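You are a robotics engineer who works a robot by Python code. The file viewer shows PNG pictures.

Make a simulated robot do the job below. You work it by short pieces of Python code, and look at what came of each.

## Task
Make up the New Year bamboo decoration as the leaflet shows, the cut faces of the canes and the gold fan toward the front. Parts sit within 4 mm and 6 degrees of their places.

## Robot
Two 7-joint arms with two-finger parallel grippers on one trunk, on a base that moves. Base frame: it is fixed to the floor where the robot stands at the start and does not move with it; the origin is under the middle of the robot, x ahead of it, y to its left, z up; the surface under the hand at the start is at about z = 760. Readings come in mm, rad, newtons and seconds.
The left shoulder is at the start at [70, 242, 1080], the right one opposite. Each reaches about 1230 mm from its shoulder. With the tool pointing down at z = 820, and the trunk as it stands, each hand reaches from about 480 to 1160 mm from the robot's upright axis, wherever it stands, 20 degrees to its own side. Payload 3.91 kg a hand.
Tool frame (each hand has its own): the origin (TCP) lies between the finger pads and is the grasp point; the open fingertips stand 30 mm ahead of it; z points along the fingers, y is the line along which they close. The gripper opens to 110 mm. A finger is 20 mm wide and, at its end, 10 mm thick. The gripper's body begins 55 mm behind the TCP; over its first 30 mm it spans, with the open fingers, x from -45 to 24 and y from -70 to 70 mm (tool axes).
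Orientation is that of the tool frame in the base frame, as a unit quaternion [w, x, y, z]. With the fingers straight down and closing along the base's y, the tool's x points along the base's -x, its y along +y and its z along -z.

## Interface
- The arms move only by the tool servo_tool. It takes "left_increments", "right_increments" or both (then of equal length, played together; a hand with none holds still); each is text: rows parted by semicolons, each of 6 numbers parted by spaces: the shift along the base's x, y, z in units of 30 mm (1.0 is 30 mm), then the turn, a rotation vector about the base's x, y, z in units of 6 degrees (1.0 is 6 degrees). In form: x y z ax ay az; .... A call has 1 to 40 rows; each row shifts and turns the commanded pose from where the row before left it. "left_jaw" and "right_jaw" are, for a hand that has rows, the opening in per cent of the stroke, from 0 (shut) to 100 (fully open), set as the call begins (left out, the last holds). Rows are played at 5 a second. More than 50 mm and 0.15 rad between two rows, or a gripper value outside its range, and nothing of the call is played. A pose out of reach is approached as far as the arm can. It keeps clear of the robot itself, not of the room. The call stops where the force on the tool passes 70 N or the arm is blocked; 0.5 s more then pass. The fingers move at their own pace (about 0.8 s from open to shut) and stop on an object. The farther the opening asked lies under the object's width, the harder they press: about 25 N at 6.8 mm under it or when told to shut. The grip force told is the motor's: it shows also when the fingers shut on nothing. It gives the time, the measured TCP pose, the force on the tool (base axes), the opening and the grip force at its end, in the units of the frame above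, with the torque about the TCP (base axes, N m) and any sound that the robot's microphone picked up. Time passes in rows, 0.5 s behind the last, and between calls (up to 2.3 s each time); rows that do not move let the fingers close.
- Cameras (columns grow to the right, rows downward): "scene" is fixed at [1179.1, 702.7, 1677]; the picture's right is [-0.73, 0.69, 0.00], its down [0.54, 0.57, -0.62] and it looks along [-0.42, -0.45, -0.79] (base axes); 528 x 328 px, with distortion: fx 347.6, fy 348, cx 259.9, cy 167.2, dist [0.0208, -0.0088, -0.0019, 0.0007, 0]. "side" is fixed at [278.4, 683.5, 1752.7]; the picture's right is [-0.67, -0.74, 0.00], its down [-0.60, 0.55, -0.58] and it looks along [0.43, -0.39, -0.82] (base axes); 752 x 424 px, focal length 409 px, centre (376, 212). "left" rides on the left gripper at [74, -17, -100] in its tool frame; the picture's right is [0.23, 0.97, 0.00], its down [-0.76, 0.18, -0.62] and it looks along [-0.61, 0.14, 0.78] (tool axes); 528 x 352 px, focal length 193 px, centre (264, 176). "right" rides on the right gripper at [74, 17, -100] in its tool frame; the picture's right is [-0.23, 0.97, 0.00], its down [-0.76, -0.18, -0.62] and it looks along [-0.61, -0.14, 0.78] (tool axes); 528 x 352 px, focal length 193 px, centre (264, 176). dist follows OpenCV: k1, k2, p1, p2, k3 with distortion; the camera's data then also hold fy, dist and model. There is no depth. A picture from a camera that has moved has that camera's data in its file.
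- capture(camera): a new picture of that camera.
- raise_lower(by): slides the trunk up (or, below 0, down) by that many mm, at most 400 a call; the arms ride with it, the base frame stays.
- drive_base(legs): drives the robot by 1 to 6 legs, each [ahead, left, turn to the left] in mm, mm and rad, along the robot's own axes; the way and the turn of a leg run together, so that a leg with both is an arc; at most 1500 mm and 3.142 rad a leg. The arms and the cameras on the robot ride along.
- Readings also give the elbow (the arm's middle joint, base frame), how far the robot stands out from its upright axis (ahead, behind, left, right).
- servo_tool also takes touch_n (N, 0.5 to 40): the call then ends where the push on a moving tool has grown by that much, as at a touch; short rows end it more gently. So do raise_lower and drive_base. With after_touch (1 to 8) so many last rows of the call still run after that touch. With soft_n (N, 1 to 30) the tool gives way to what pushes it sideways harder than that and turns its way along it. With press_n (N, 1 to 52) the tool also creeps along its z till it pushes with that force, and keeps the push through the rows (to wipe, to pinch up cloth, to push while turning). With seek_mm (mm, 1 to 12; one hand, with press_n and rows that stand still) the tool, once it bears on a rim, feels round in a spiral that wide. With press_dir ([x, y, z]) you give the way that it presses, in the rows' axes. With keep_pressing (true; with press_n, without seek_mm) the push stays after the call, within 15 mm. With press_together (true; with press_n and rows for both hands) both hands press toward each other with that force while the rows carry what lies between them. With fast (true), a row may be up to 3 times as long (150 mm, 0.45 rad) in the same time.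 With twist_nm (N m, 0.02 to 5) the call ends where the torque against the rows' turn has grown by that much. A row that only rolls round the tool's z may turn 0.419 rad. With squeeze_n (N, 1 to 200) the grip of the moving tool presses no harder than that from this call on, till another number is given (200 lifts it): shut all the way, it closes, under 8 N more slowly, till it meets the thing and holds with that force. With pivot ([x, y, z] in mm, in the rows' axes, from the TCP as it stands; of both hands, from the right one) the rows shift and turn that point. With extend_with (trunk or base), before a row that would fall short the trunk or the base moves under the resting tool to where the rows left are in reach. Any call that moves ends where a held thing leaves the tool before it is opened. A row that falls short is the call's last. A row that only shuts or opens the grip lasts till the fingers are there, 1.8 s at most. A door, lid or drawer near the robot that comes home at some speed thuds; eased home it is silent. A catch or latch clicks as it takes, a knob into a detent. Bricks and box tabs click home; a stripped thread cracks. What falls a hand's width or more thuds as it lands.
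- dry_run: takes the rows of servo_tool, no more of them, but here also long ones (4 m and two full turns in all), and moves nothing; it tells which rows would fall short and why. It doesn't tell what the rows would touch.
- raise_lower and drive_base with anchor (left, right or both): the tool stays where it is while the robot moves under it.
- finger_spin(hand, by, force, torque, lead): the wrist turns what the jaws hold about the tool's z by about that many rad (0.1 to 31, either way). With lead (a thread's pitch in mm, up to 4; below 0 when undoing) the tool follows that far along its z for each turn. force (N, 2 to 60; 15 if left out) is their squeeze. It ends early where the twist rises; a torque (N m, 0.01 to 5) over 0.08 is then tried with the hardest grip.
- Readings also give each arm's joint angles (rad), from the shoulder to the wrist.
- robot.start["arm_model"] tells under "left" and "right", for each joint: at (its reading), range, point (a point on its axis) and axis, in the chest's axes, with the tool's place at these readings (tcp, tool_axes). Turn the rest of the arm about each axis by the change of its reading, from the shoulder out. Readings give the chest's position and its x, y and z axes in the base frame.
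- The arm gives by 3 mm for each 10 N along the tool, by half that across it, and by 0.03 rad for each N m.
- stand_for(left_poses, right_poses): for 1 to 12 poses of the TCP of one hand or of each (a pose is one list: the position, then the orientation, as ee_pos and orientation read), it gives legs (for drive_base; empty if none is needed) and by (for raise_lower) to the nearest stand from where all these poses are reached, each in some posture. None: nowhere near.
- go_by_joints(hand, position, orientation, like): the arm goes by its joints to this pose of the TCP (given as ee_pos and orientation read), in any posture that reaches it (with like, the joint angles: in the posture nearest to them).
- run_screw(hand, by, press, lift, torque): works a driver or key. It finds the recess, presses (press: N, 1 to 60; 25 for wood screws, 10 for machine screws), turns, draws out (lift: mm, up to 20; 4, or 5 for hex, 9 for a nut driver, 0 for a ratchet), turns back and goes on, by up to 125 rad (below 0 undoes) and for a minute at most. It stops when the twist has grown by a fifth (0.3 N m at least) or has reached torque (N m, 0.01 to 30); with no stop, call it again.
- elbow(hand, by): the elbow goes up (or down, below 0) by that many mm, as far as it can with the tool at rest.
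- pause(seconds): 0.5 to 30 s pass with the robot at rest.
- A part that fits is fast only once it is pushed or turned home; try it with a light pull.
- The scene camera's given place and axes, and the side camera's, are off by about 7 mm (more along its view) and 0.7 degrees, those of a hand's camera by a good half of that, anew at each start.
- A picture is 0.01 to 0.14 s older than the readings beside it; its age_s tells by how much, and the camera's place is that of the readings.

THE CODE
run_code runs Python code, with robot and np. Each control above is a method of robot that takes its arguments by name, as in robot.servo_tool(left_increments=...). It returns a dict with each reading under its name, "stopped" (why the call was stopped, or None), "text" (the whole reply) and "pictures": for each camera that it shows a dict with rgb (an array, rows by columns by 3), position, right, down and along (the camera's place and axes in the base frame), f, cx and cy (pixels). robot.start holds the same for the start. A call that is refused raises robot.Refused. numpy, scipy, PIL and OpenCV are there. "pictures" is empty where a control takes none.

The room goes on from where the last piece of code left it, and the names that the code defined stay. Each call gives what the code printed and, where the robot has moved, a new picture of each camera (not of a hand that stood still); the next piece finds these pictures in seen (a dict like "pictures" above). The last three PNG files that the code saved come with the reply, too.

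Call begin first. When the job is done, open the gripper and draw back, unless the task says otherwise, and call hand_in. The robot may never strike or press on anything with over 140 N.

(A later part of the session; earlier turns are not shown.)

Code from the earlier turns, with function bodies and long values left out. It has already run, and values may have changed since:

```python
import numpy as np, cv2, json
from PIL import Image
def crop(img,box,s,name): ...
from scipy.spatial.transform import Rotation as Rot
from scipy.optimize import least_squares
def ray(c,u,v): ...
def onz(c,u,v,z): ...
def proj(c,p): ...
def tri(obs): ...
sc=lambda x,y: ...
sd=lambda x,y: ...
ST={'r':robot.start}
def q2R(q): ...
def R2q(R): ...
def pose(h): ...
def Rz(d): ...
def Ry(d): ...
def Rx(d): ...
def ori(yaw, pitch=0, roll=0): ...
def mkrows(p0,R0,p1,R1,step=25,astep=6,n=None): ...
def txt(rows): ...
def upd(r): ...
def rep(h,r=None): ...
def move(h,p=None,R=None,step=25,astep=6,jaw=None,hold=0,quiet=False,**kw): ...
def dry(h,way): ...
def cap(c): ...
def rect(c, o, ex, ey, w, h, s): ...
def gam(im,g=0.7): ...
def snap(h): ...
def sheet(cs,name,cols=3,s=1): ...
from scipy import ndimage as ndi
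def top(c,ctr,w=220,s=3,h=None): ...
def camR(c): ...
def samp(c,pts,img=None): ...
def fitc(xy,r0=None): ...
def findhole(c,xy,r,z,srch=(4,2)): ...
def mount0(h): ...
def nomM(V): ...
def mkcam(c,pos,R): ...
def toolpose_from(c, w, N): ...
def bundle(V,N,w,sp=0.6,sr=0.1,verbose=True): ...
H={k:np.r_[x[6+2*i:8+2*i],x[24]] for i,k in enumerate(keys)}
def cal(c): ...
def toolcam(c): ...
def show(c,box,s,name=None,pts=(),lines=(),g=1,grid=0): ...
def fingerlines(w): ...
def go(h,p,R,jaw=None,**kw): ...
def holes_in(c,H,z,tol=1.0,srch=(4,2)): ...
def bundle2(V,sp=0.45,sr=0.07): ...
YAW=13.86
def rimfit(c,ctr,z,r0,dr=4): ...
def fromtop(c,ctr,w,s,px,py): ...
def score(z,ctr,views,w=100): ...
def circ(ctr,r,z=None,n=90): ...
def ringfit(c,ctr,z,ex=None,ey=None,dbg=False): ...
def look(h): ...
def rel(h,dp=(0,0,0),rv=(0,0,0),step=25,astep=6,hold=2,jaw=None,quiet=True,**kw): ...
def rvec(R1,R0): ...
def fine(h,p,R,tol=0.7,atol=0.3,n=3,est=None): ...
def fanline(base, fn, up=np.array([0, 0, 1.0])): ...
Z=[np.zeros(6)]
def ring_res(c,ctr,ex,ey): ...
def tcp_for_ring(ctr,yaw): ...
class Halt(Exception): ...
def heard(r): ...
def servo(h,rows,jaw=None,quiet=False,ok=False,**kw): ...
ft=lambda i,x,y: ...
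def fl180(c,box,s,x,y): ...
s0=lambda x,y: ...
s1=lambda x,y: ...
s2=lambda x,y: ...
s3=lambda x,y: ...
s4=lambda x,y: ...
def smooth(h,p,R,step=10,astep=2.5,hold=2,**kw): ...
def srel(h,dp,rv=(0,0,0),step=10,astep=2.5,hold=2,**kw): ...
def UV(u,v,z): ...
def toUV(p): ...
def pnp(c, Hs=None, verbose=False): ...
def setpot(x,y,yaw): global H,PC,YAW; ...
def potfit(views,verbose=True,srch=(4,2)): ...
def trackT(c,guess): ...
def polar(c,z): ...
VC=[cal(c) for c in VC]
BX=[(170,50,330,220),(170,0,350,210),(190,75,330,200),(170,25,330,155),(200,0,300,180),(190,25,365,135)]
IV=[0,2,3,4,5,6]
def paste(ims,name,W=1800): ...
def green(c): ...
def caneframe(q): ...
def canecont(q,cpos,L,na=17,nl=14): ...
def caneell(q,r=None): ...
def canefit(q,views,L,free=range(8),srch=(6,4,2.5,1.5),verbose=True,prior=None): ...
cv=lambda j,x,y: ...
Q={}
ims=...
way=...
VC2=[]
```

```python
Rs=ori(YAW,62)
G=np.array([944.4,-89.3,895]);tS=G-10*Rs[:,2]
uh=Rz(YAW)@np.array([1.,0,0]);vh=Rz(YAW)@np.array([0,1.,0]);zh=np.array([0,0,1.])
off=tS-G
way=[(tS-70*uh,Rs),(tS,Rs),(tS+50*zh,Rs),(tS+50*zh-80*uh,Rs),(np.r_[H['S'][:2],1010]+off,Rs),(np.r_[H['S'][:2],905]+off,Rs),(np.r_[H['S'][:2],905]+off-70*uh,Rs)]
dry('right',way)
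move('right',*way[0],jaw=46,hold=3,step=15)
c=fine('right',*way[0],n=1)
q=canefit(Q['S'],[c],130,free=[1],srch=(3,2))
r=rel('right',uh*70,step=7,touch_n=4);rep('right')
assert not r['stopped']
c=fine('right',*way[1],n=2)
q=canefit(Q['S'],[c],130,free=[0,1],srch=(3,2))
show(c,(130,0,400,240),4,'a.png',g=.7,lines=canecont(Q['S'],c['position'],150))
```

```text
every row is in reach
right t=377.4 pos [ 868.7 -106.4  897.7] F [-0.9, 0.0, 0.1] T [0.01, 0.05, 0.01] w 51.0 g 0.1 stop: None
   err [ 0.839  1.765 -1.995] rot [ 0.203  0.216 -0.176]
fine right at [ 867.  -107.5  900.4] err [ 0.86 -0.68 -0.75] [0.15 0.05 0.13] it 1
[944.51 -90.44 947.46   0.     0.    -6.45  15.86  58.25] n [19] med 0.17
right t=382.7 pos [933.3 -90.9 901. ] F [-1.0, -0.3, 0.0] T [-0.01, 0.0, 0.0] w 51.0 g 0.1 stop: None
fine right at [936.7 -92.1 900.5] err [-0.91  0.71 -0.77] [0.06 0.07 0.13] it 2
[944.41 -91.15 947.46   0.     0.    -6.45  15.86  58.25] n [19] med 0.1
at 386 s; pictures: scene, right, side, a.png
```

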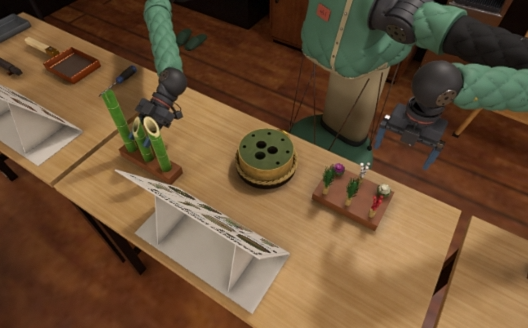

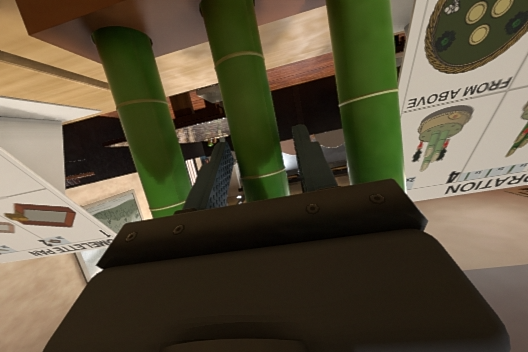

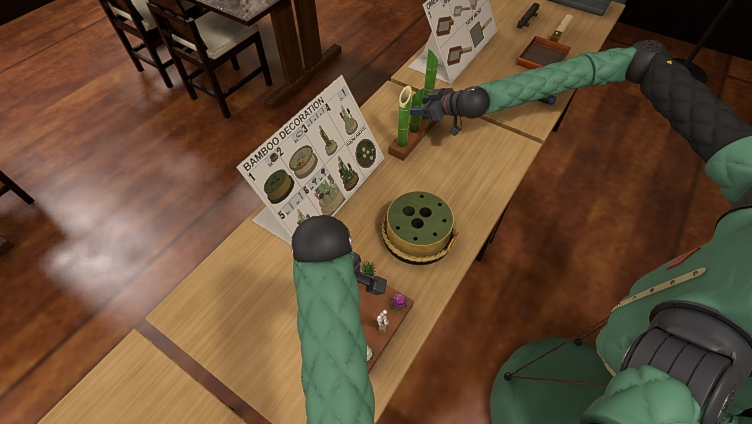

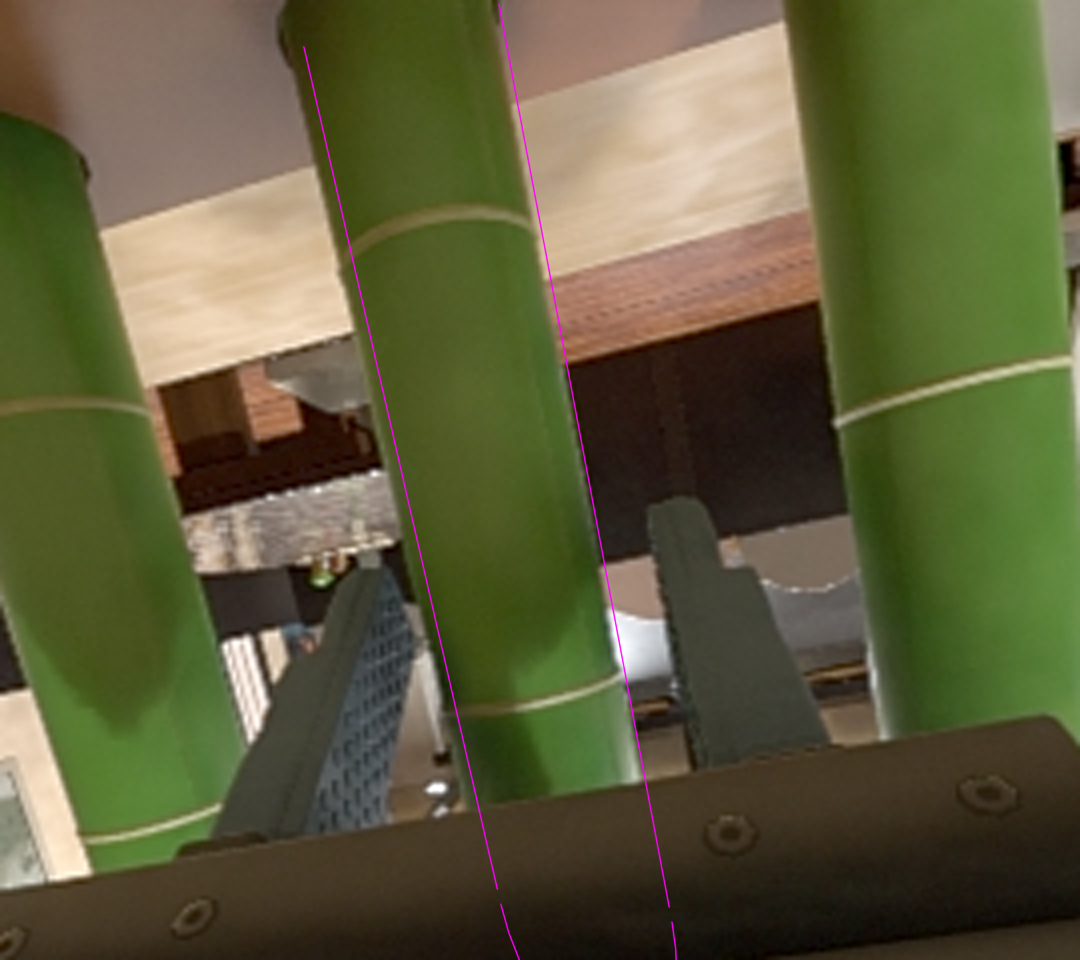

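```python
rel('right',-0.9*vh)
servo('right',Z*2,jaw=33)
servo('right',Z*3,jaw=0)
cg=look('right');print(cg['p'])
r=srel('right',(0,0,45),step=4,touch_n=8);rep('right')
assert not r['stopped']
c=look('right');print(c['p'])
Image.fromarray(np.hstack([show(cc,(130,0,400,240),3,g=.7) for cc in (cg,c)])).save('a.png')
s_=cap('side');show(s_,(370,40,480,170),7,'b.png',g=.8)
```

```text
right t=387.3 pos [937.1 -92.8 900.4] F [-1.2, 0.2, -0.7] T [-0.01, 0.01, 0.0] w 35.6 g 0.1 stop: None
right t=388.3 pos [936.7 -93.3 899.9] F [1.3, 0.2, 0.6] T [0.01, -0.03, -0.01] w 33.0 g 24.9 stop: None
[937.107 -93.463 899.778]
right t=392.4 pos [936.6 -92.9 945.2] F [0.5, 0.3, -0.4] T [0.01, -0.01, -0.02] w 33.0 g 24.8 stop: None
[936.952 -92.763 945.203]
at 393 s; pictures: scene, right, side, a.png, b.png
```

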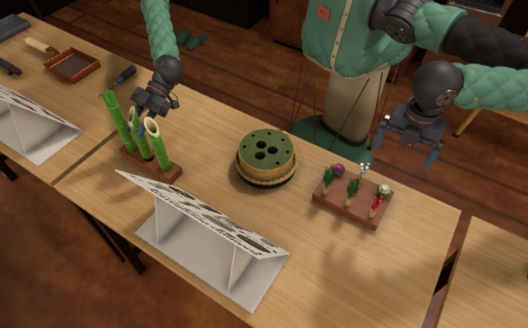

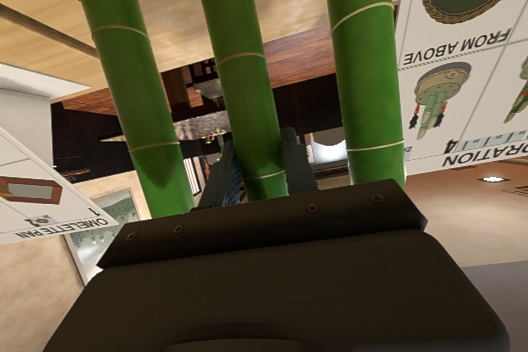

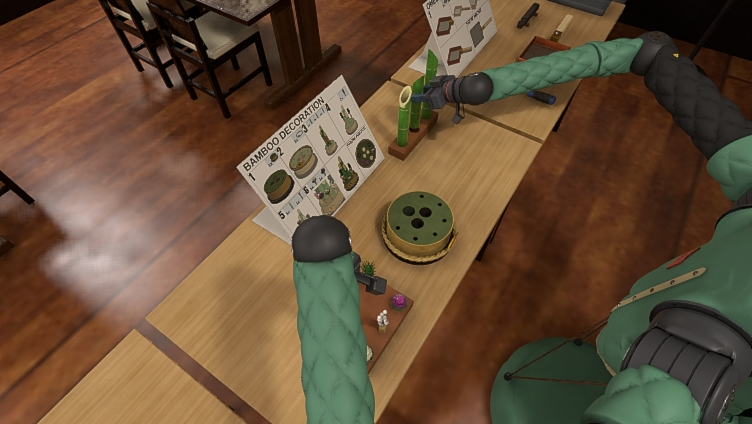

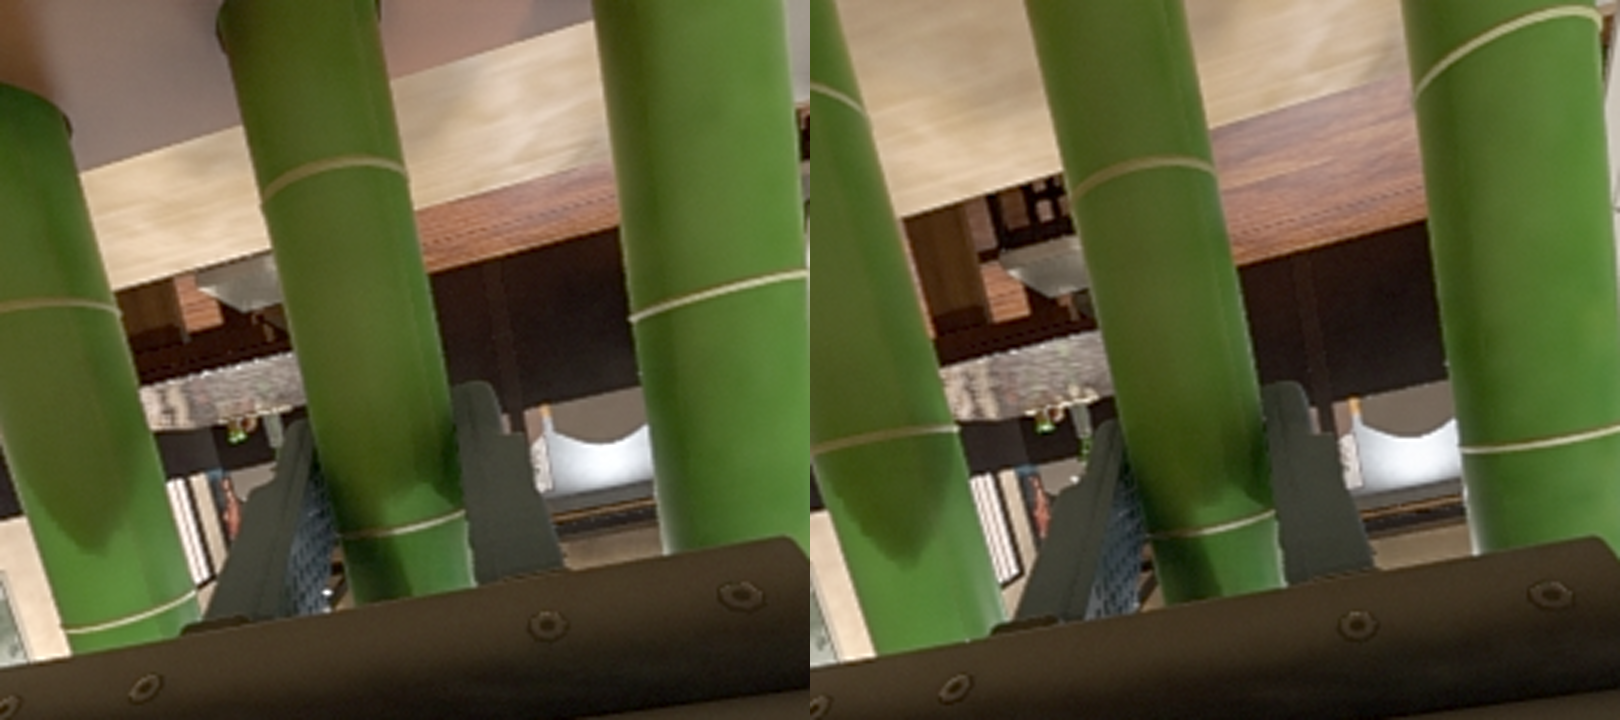

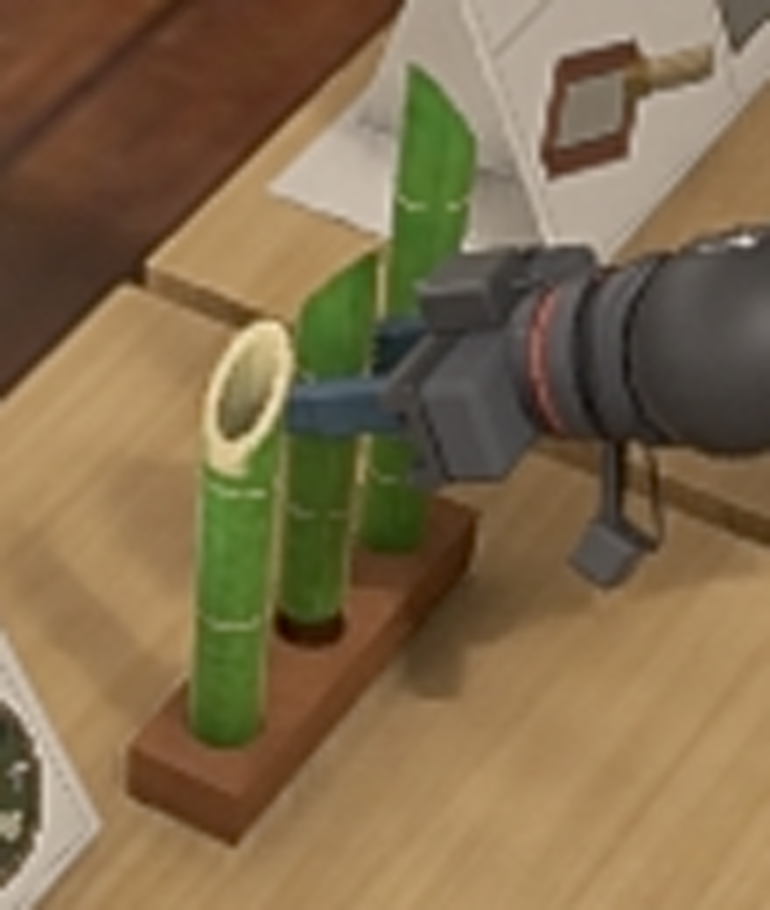

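```python
gS=cg['R'].T@(np.array([944.4,-91.0,763])-cg['p']);aS=cg['R'].T@zh;print(gS,aS)
srel('right',-70*uh+25*zh,step=7)
srel('right',45*zh-20*uh,step=7)
tgt=np.r_[H['S'][:2],875]-Rs@gS
smooth('right',tgt,Rs,step=9)
tgt=np.r_[H['S'][:2],854]-Rs@gS
smooth('right',tgt,Rs,step=5)
cr=fine('right',tgt,Rs);rep('right')
def obs_pose(pt,az,d=75,z=900,pit=33):
    p=np.array(pt,float)-Rz(az)@np.array([d,0,0]);p[2]=z;return p,ori(az,pit)
w1=obs_pose(H['S'],-85);w2=obs_pose(H['S'],-150,d=80)
dry('left',[(w1[0]+[20,120,130],w1[1]),w1,w2])
```

```text
[117.04    1.068  71.189] [-0.882 -0.003 -0.471]
fine right at [658.2 155.4 991.3] err [-0.96  0.1  -0.51] [-0.22 -0.17 -0.19] it 3
right t=415.6 pos [658.6 155.7 992.1] F [0.3, 0.8, -0.2] T [-0.01, 0.02, 0.01] w 33.0 g 24.4 stop: None
every row is in reach
at 416 s; pictures: scene, right, side
```

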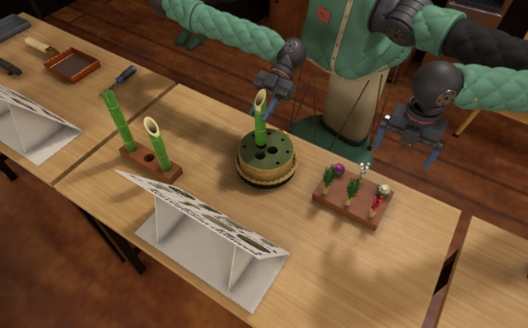

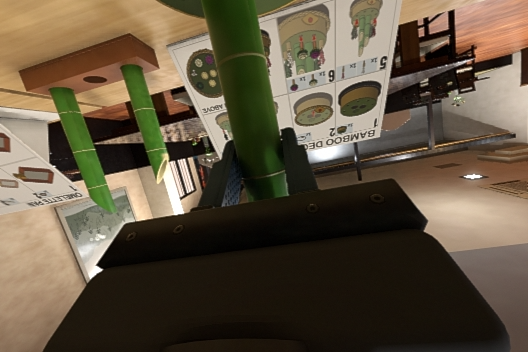

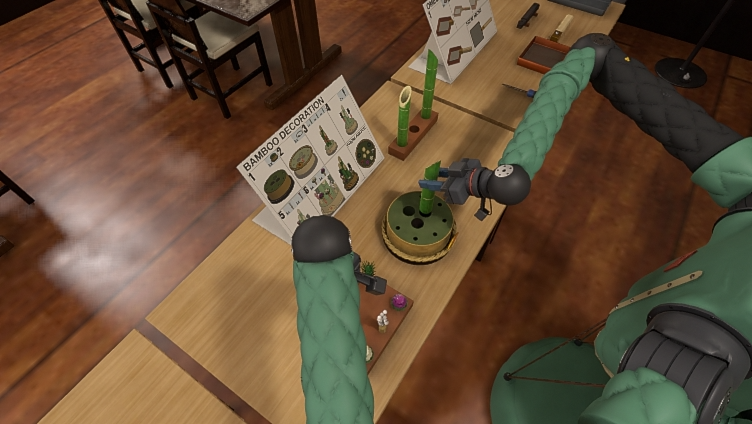

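```python
w1=obs_pose(H['S'],-100,d=85);w2=obs_pose(H['S'],-155,d=80)
move('left',w1[0]+[30,120,140],w1[1],hold=1,quiet=True)
O1=pnp(go('left',*w1,step=15),verbose=True)
move('left',obs_pose(H['S'],-128,d=88)[0],ori(-128,33),quiet=True)
O2=pnp(go('left',*w2,step=15),verbose=True)
def bottom_model(cr,g,a): return cr['p']+cr['R']@g,cr['R']@a
def cylcont(b,a,r,cpos,L=80,z0=0):
    f=np.cross([0,1.,0],a);f/=np.linalg.norm(f);g=np.cross(a,f)
    d=cpos-b;dx,dy=d@f,d@g;t0=np.arctan2(dy,dx);dt=np.arccos(min(r/np.hypot(dx,dy),.99))
    pt=lambda t,s:b+r*np.cos(t)*f+r*np.sin(t)*g+a*s
    return (np.array([pt(t0+dt,s) for s in np.linspace(L,z0+1,14)]),np.array([pt(t,z0) for t in np.linspace(t0+dt,t0-dt,17)]),np.array([pt(t0-dt,s) for s in np.linspace(z0+1,L,14)]))
def around(c,p,w=60,h=60,s=7,flip=True,**kw):
    u,v=np.round(proj(c,p)).astype(int);Hh,W=c['rgb'].shape[:2];u=min(max(u,w),W-w);v=min(max(v,h),Hh-h)
    im=show(c,(u-w,v-h,u+w,v+h),s,**kw);return im[::-1,::-1] if flip else im
cr=look('right');b,a=bottom_model(cr,gS,aS);print(b,a)
paste([around(c,b+15*zh,g=.7,lines=[*cylcont(b,a,16.3,c['position']),circ(H['S'],17.1)]) for c in (O1,O2)],'a.png')
```

```text
left [680.2 242.8 901.3] err [0.7 0.7 1.3] F [-0.2, 0.2, 0.4] None [-0.95  2.19  0.75  2.    2.35 -0.87 -1.2 ]
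pnp ['T', 'S', 'M', 'pineR', 'wcab', 'berry', 'pineL'] [-0.41  0.16 -0.39  0.03 -0.01  0.02] 4.2
left [739.3 192.  900. ] err [ 2.1 -0.2  0. ] F [0.0, -0.2, -0.2] None [-1.14  2.47  0.94  1.68  2.42 -1.4  -2.02]
pnp ['T', 'S', 'M', 'pineR', 'plum', 'pineL'] [ 0.2   0.31  0.52 -0.01  0.    0.01] 2.8
[665.287 158.676 854.498] [ 0.003 -0.007  1.   ]
at 429 s; pictures: scene, left, side, a.png
```

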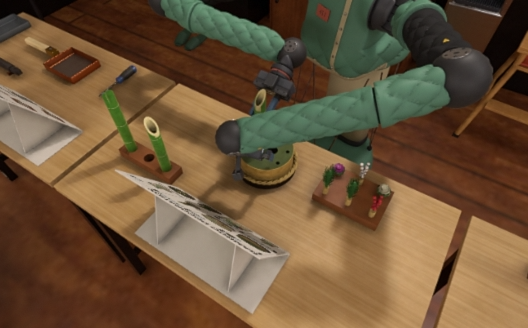

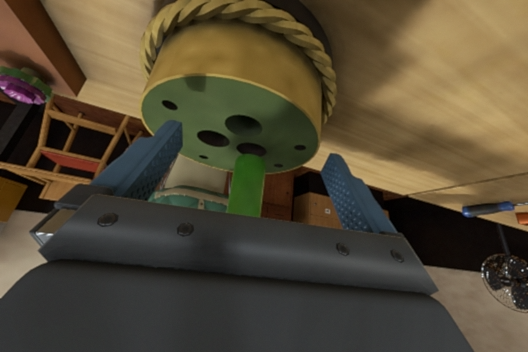

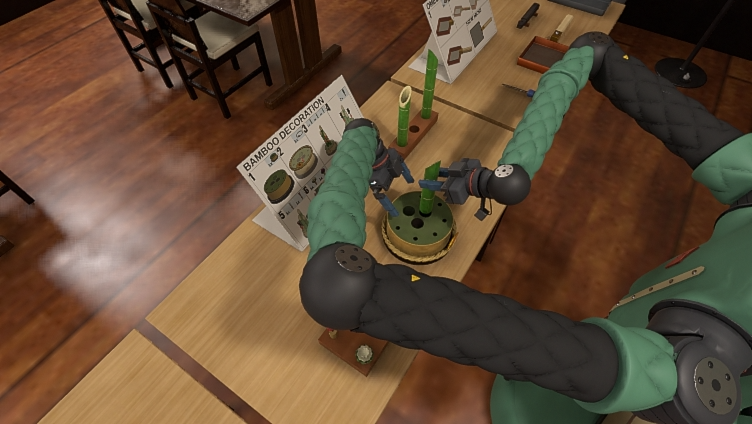

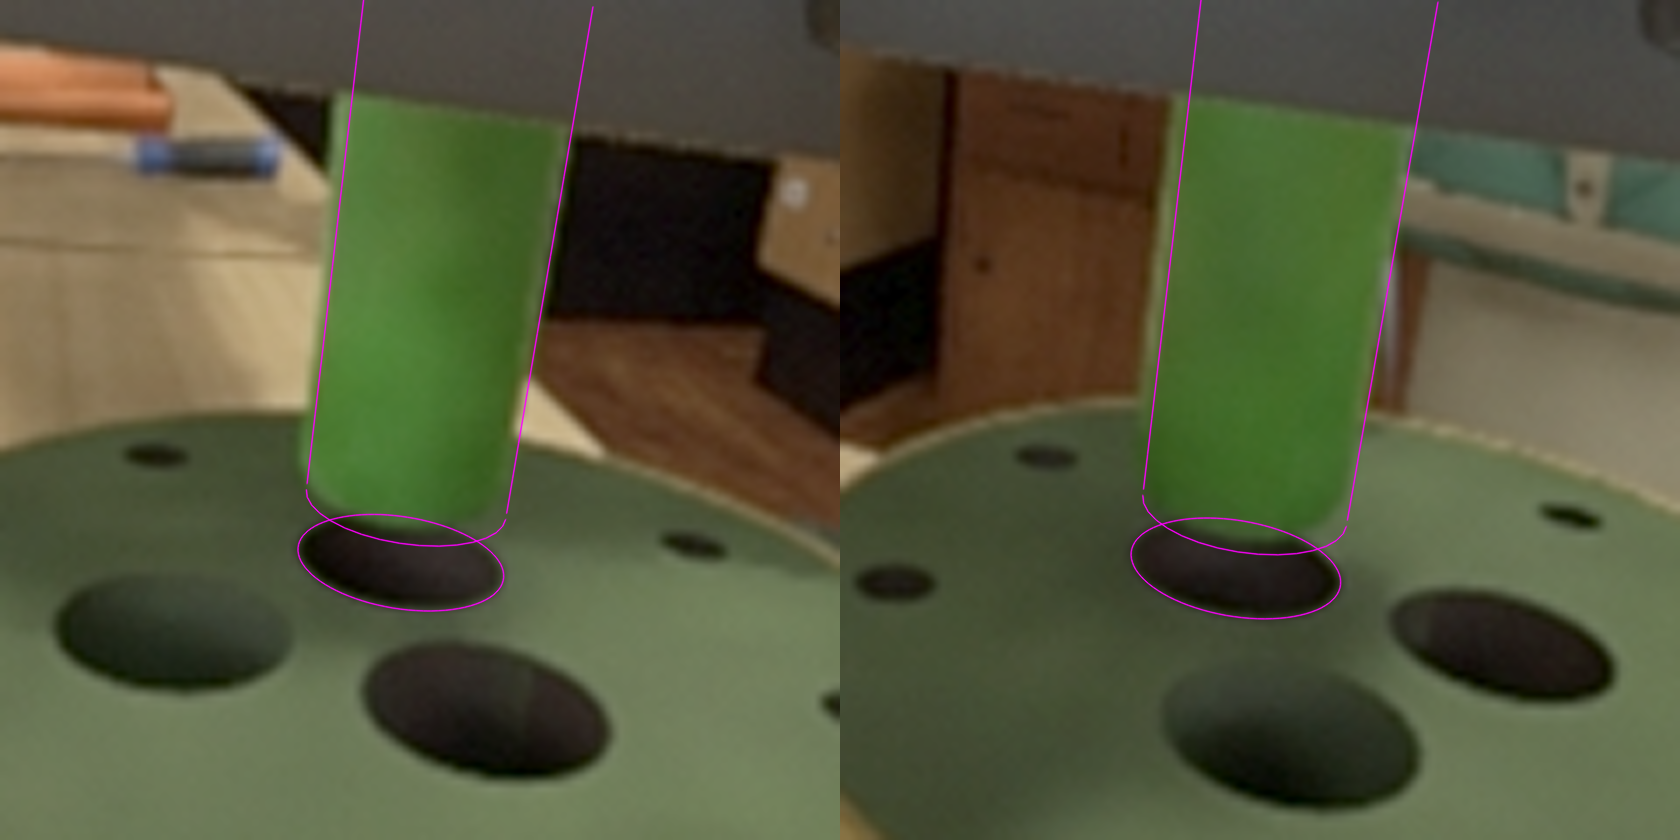

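```python
def edge_search(c,uv,n,sr):
    im=c['rgb'].astype(np.float32)
    s=np.arange(-sr-1.5,sr+1.51,.1);xy=(uv[:,None]+s[None,:,None]*n[:,None]).astype(np.float32)
    v=cv2.remap(im,xy[...,0],xy[...,1],cv2.INTER_LINEAR,borderValue=(np.nan,)*3)
    ok=~np.isnan(v).any((1,2));v=np.nan_to_num(v)
    d=np.linalg.norm(ndi.gaussian_filter1d(v,5,axis=1,order=1,mode='nearest'),axis=2)[:,15:-15];k=d.argmax(1)
    ok&=(d.max(1)>0.5)&(k>0)&(k<d.shape[1]-1)
    return uv+n*s[15:-15][k][:,None],ok
def axisfit(views,b,a,r,z0,z1,srch=(3.5,2,1.5),tiltsd=1.0,possd=5):
    b0=np.array(b,float);a0=a/a[2];x=np.array([0,0,0,0,r])
    def lines(x,c):
        aa=a0+np.r_[x[2:4],0]/57.3;aa/=np.linalg.norm(aa)
        l=cylcont(b0+np.r_[x[:2],0],aa,x[4],c['position'],z1,z0);return [proj(c,l[0]),proj(c,l[2])]
    for sr in srch:
        obs=[]
        for c in views:
            L=lines(x,c);n=[]
            for uv in L:
                t=uv[-1]-uv[0];t/=np.linalg.norm(t);n.append(np.tile([t[1],-t[0]],(len(uv),1)))
            n=np.vstack(n);e,ok=edge_search(c,np.vstack(L),n,sr);obs.append((e,n,ok))
        f=lambda x:np.concatenate([(((np.vstack(lines(x,c))-e)*n).sum(1))[ok] for c,(e,n,ok) in zip(views,obs)]+[x[2:4]/tiltsd*.3,x[:2]/possd*.3,[(x[4]-r)/.5*.3]])
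        s=least_squares(f,x,loss='cauchy',f_scale=.5);x=s.x
    aa=a0+np.r_[x[2:4],0]/57.3;aa/=np.linalg.norm(aa)
    print('axisfit',x.round(2),[int(o[2].sum()) for o in obs],np.median(np.abs(s.fun)).round(2))
    return b0+np.r_[x[:2],0],aa,x[4]
b2,a2,r2=axisfit([O1,O2],b,a,16.5,8,62)
print(b2,a2,H['S'])
paste([around(c,b+15*zh,g=.7,lines=[*cylcont(b2+1.5*zh,a2,r2,c['position']),circ(H['S'],17.1)]) for c in (O1,O2)],'a.png')
```

```text
axisfit [ 0.41 -1.53  0.36  0.41 17.24] [28, 27] 0.2
[665.698 157.148 854.498] [ 0.009 -0.     1.   ] [664.713 158.389 843.84 ]
at 429 s; pictures: a.png
```

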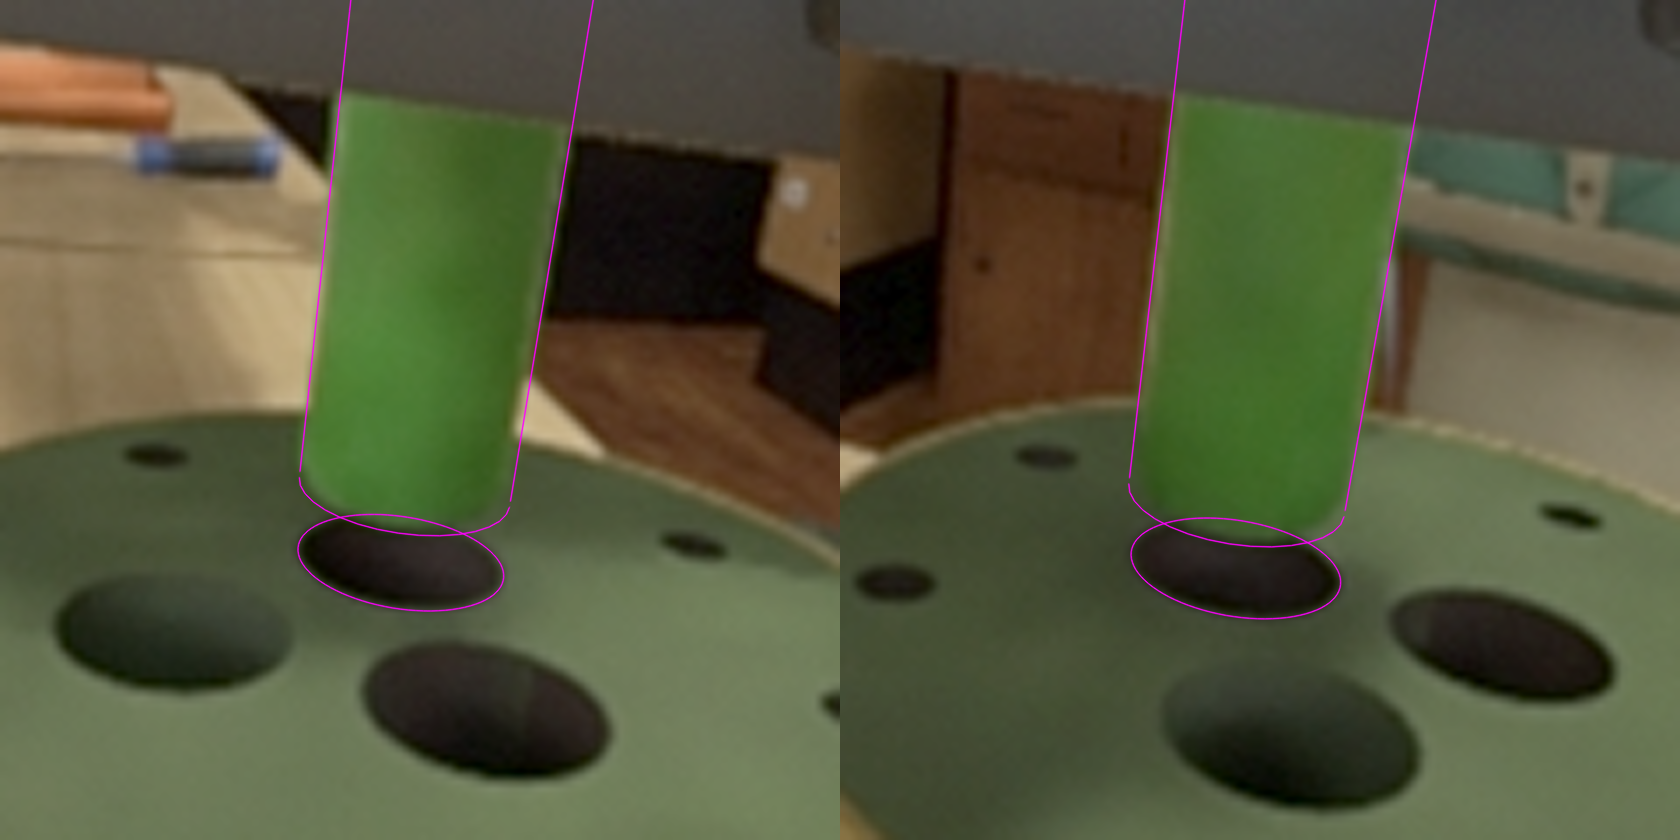

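```python
def correct(h,cr,b,a,hole):
    rv=np.degrees(np.cross(a,zh));Rc=Rot.from_rotvec(rv,degrees=True).as_matrix()
    newp=np.r_[hole[:2],b[2]]+Rc@(cr['p']-b)
    print('correct',(newp-cr['p']).round(2),rv.round(2))
    return rel(h,newp-cr['p'],rv,hold=3)
correct('right',cr,b2,a2,H['S'])
def meanF(h,t=0.8):
    r=upd(robot.pause(seconds=t));return np.array(r[h+'_force']),np.array(r[h+'_torque'])
print(meanF('right'))
for dz in (-14,-10,-15):
    r=rel('right',(0,0,dz),step=1.5,touch_n=6);print(r['right_ee_pos'],*meanF('right'))
    if r['stopped']:break
O=pnp(look('left'))
paste([around(O,H['S']+15*zh,g=.7)],'a.png')
```

```text
correct [-2.2   1.25 -0.07] [-0.   -0.51  0.  ]
(array([-0.2,  1.3, -0.5]), array([0.  , 0.02, 0.01]))
[655.7, 157.0, 977.6] [ 0.1 -0.4 -1.3] [ 0.    0.   -0.02]
[655.4, 156.7, 968.6] [ 0.2 -0.2 -0.6] [-0.06  0.   -0.01]
[655.2, 157.4, 952.2] [ 1.  -0.6 -0.1] [-0.02  0.05 -0.01]
at 441 s; pictures: scene, right, side, a.png
```

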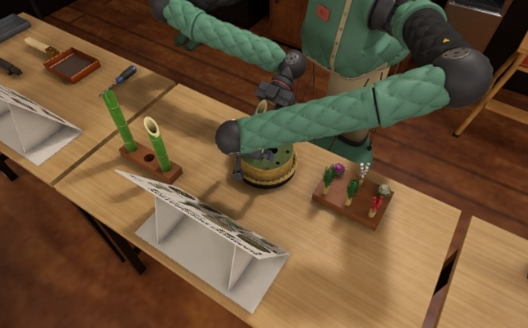

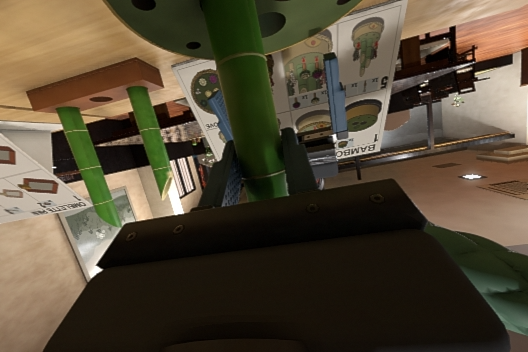

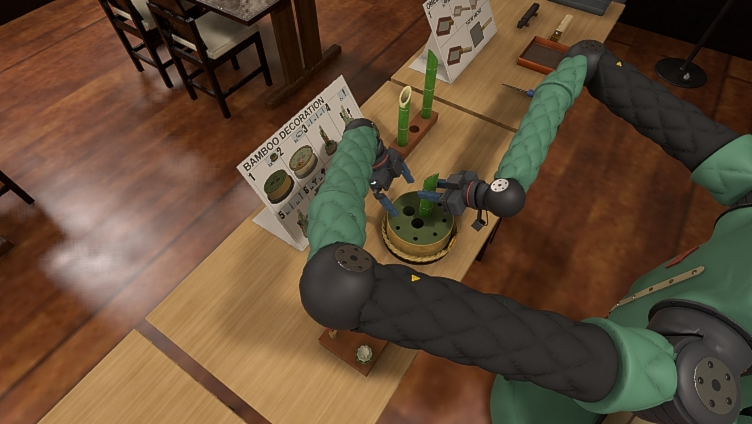

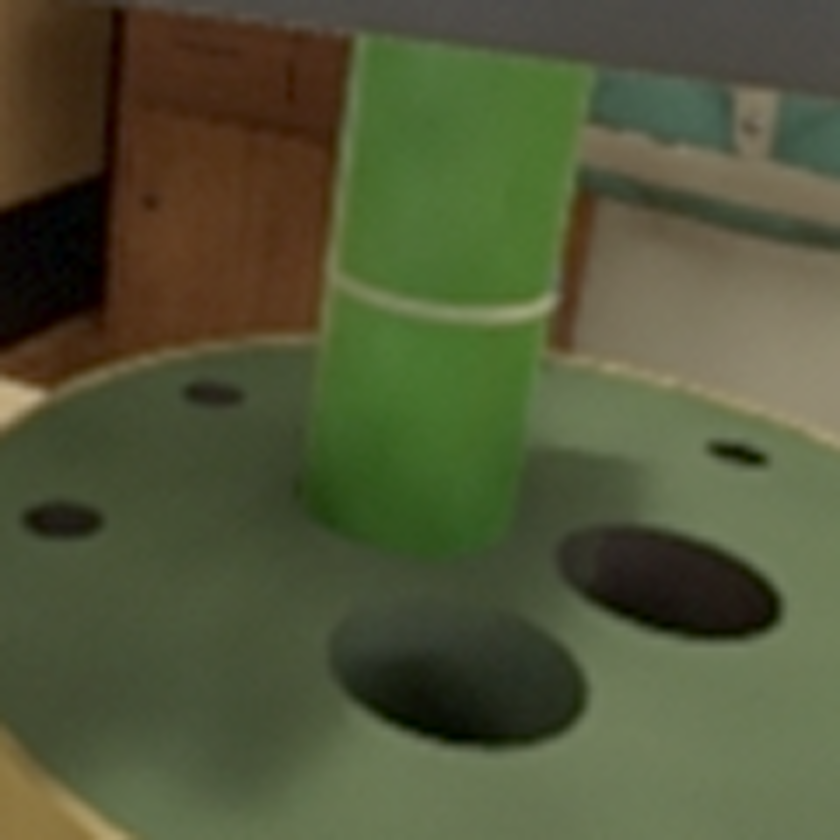

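```python
for dz in (-15,-15,-15):
    r=rel('right',(0,0,dz),step=1.5,touch_n=3.5);print(r['right_ee_pos'],*meanF('right'))
    if r['stopped']:break
cr=look('right');print(bottom_model(cr,gS,aS))
O=pnp(look('left'))
paste([around(O,H['S']+15*zh,g=.7)],'a.png')
```

```text
[655.8, 157.2, 938.0] [ 0.3 -2.3  0.3] [-0.2  -0.08 -0.03]
right t=446.0 pos [656.2 156.1 929.1] F [-0.6, -0.3, -0.9] T [-0.14, 0.04, 0.0] w 33.0 g 25.5 stop: stopped in row 8 (right hand): the force on the tool changed by as much as was asked; the commanded pose now lies on the row's line, as far along as the tool got
STOP stopped in row 8 (right hand): the force on the tool changed by as much as was asked; the commanded pose now lies on the row's line, as far along as the tool got
[656.2, 156.1, 929.1] [-0.9 -1.5 -0.7] [-0.11  0.05 -0.01]
(array([665.614, 159.236, 791.806]), array([-0.008, -0.004,  1.   ]))
at 448 s; pictures: scene, right, side, a.png
```

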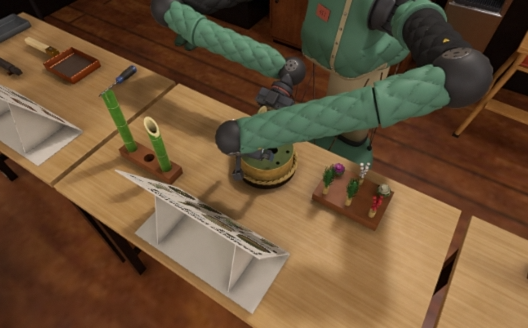

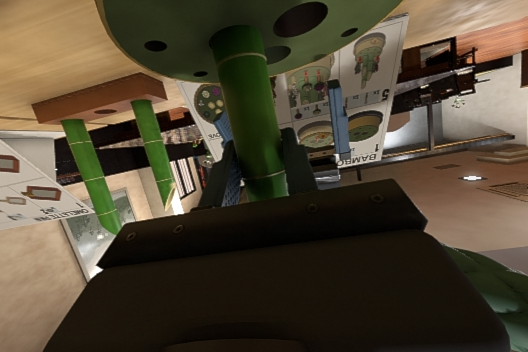

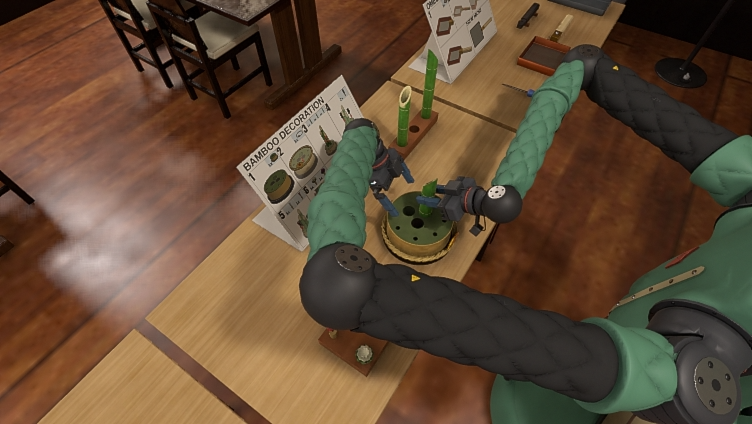

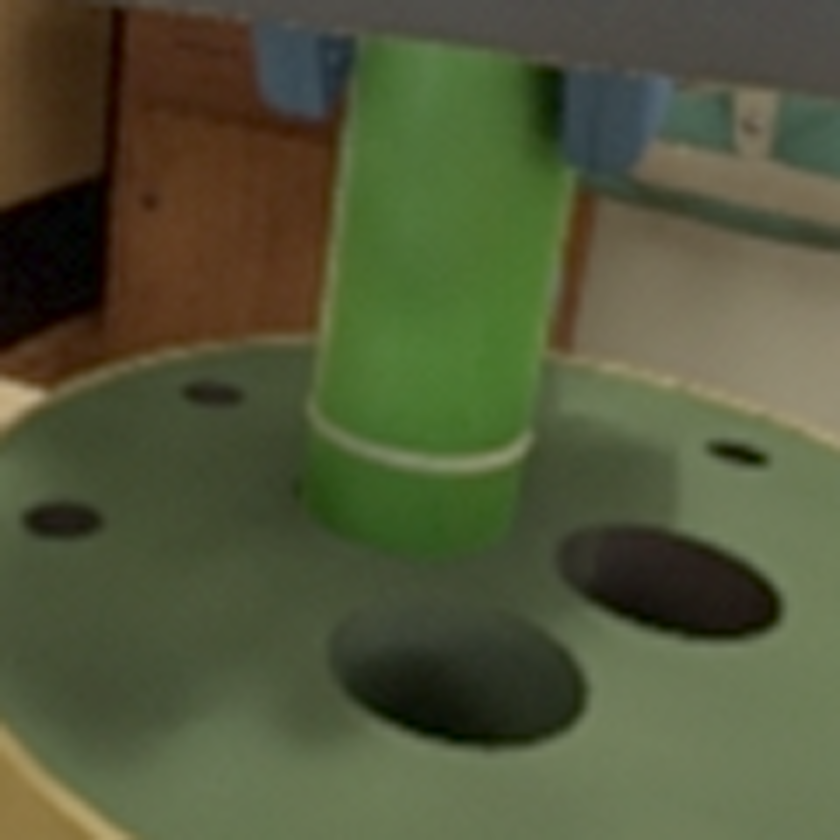

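```python
for i in range(10):
    r=rel('right',(0,-0.15 if i<3 else 0,-1),step=1,hold=1);F,Tq=meanF('right',1.0);print(ST['r']['right_ee_pos'],F,Tq)
    if F[2]>3:break
cr=look('right');print(bottom_model(cr,gS,aS))
O=pnp(look('left'))
paste([around(O,H['S']+15*zh,g=.7)],'a.png')
```

```text
[655.7, 155.8, 928.9] [-0.3 -0.9  3. ] [-0.07  0.01  0.01]
[655.4, 155.8, 928.3] [-0.3  0.5  5.3] [-0.03 -0.01 -0.01]
(array([664.573, 159.37 , 791.44 ]), array([-0.008, -0.005,  1.   ]))
at 452 s; pictures: scene, side, a.png
```

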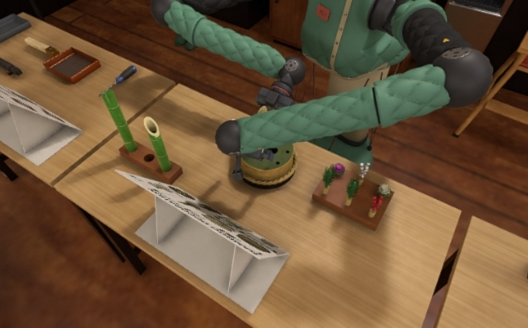

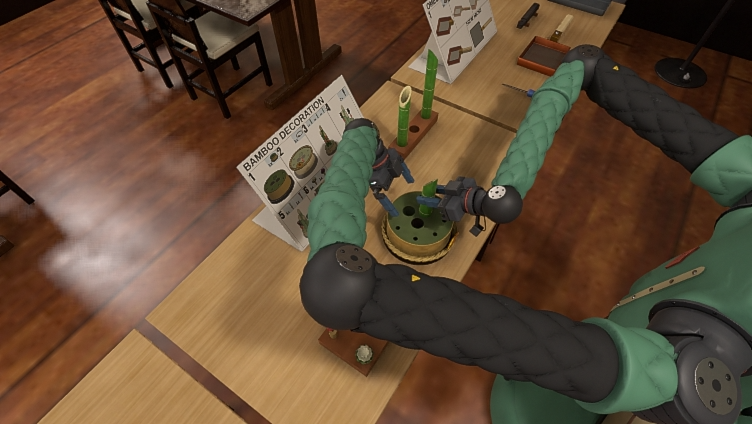

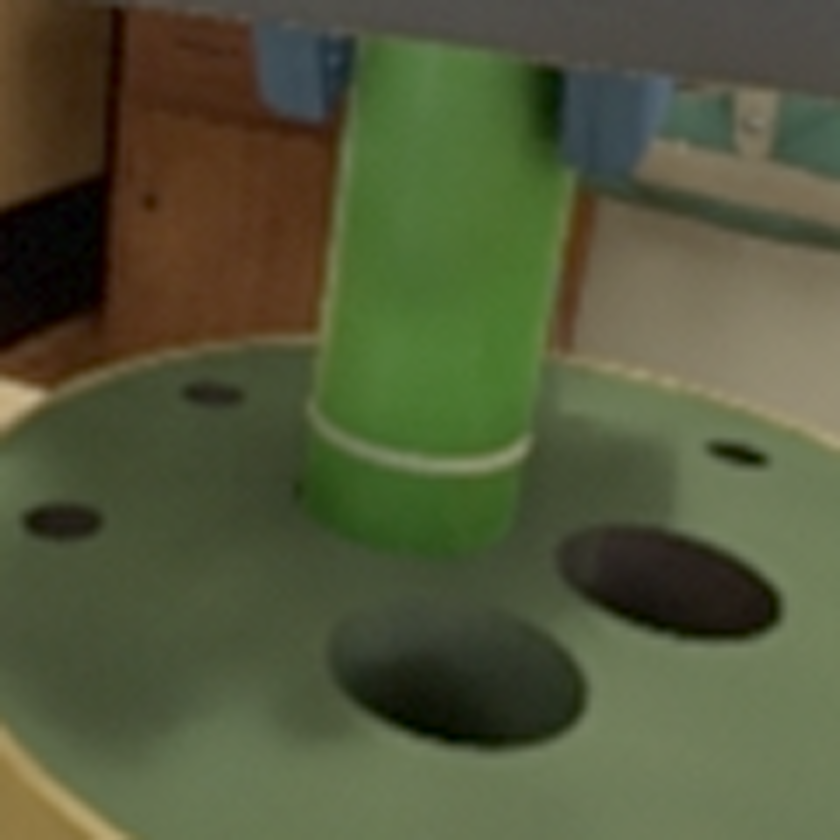

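```python
rel('right',(0,0,1.3))
servo('right',Z*3,jaw=48)
rel('right',-65*uh+10*zh,step=8)
move('left',w2[0]+[40,60,100],w2[1],quiet=True,step=20)
move('left',[720,480,1060],ori(-76,0),quiet=True,hold=2)
move('right',pose('right')[0]+[0,0,130],ori(YAW,30),quiet=True)
q=Q['S'].copy();q[:3]=[*H['S'][:2],977];q[6]=16.7
VQ=[pnp(go('right',np.r_[H['S'][:2],z],ori(y),jaw=60),verbose=True) for y,z in [(-20,1075),(-100,1060),(-186,1060)]]
def green(c):
    im=c['rgb'].astype(np.float32);return (im[...,1]-.8*im[...,0]-.2*im[...,2])/(im.sum(2)+30)*1.3
paste([around(c,q[:3],w=45,h=45,s=6,g=.8,lines=[caneell(q),caneell(q,11.5)]) for c in VQ],'a.png')
```

```text
right t=453.8 pos [655.9 156.6 928.3] F [-0.3, -0.7, 0.0] T [-0.02, -0.01, 0.03] w 53.1 g 0.0 stop: None
right [ 665.2  156.2 1073.9] err [ 0.5 -2.2 -1.1] F [-0.1, -1.0, 0.1] None [ 1.75  0.24 -1.41  1.73 -1.37  1.74 -1.27]
pnp ['T', 'M', 'plum', 'wcab', 'pcab', 'berry', 'pineL'] [-0.01  0.81  0.01  0.06  0.   -0.02] 3.5
right [ 666.5  160.8 1059.2] err [ 1.8  2.4 -0.8] F [0.0, 0.5, -0.3] None [ 1.82  0.24 -1.51  1.73 -1.32  1.65  0.11]
pnp ['T', 'M', 'pineR', 'wcab', 'pcab', 'berry', 'pineL'] [-0.43  0.39  0.31  0.03  0.03 -0.  ] 3.0
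right [ 663.4  158.8 1061.4] err [-1.3  0.4  1.4] F [-0.4, 0.4, -0.4] None [ 1.93  0.25 -1.64  1.74 -1.24  1.53  1.58]
pnp ['T', 'pineR', 'plum', 'wcab', 'berry', 'pineL'] [-0.24 -0.3   0.23 -0.01  0.02  0.04] 2.7
at 474 s; pictures: scene, right, left, side, a.png
```

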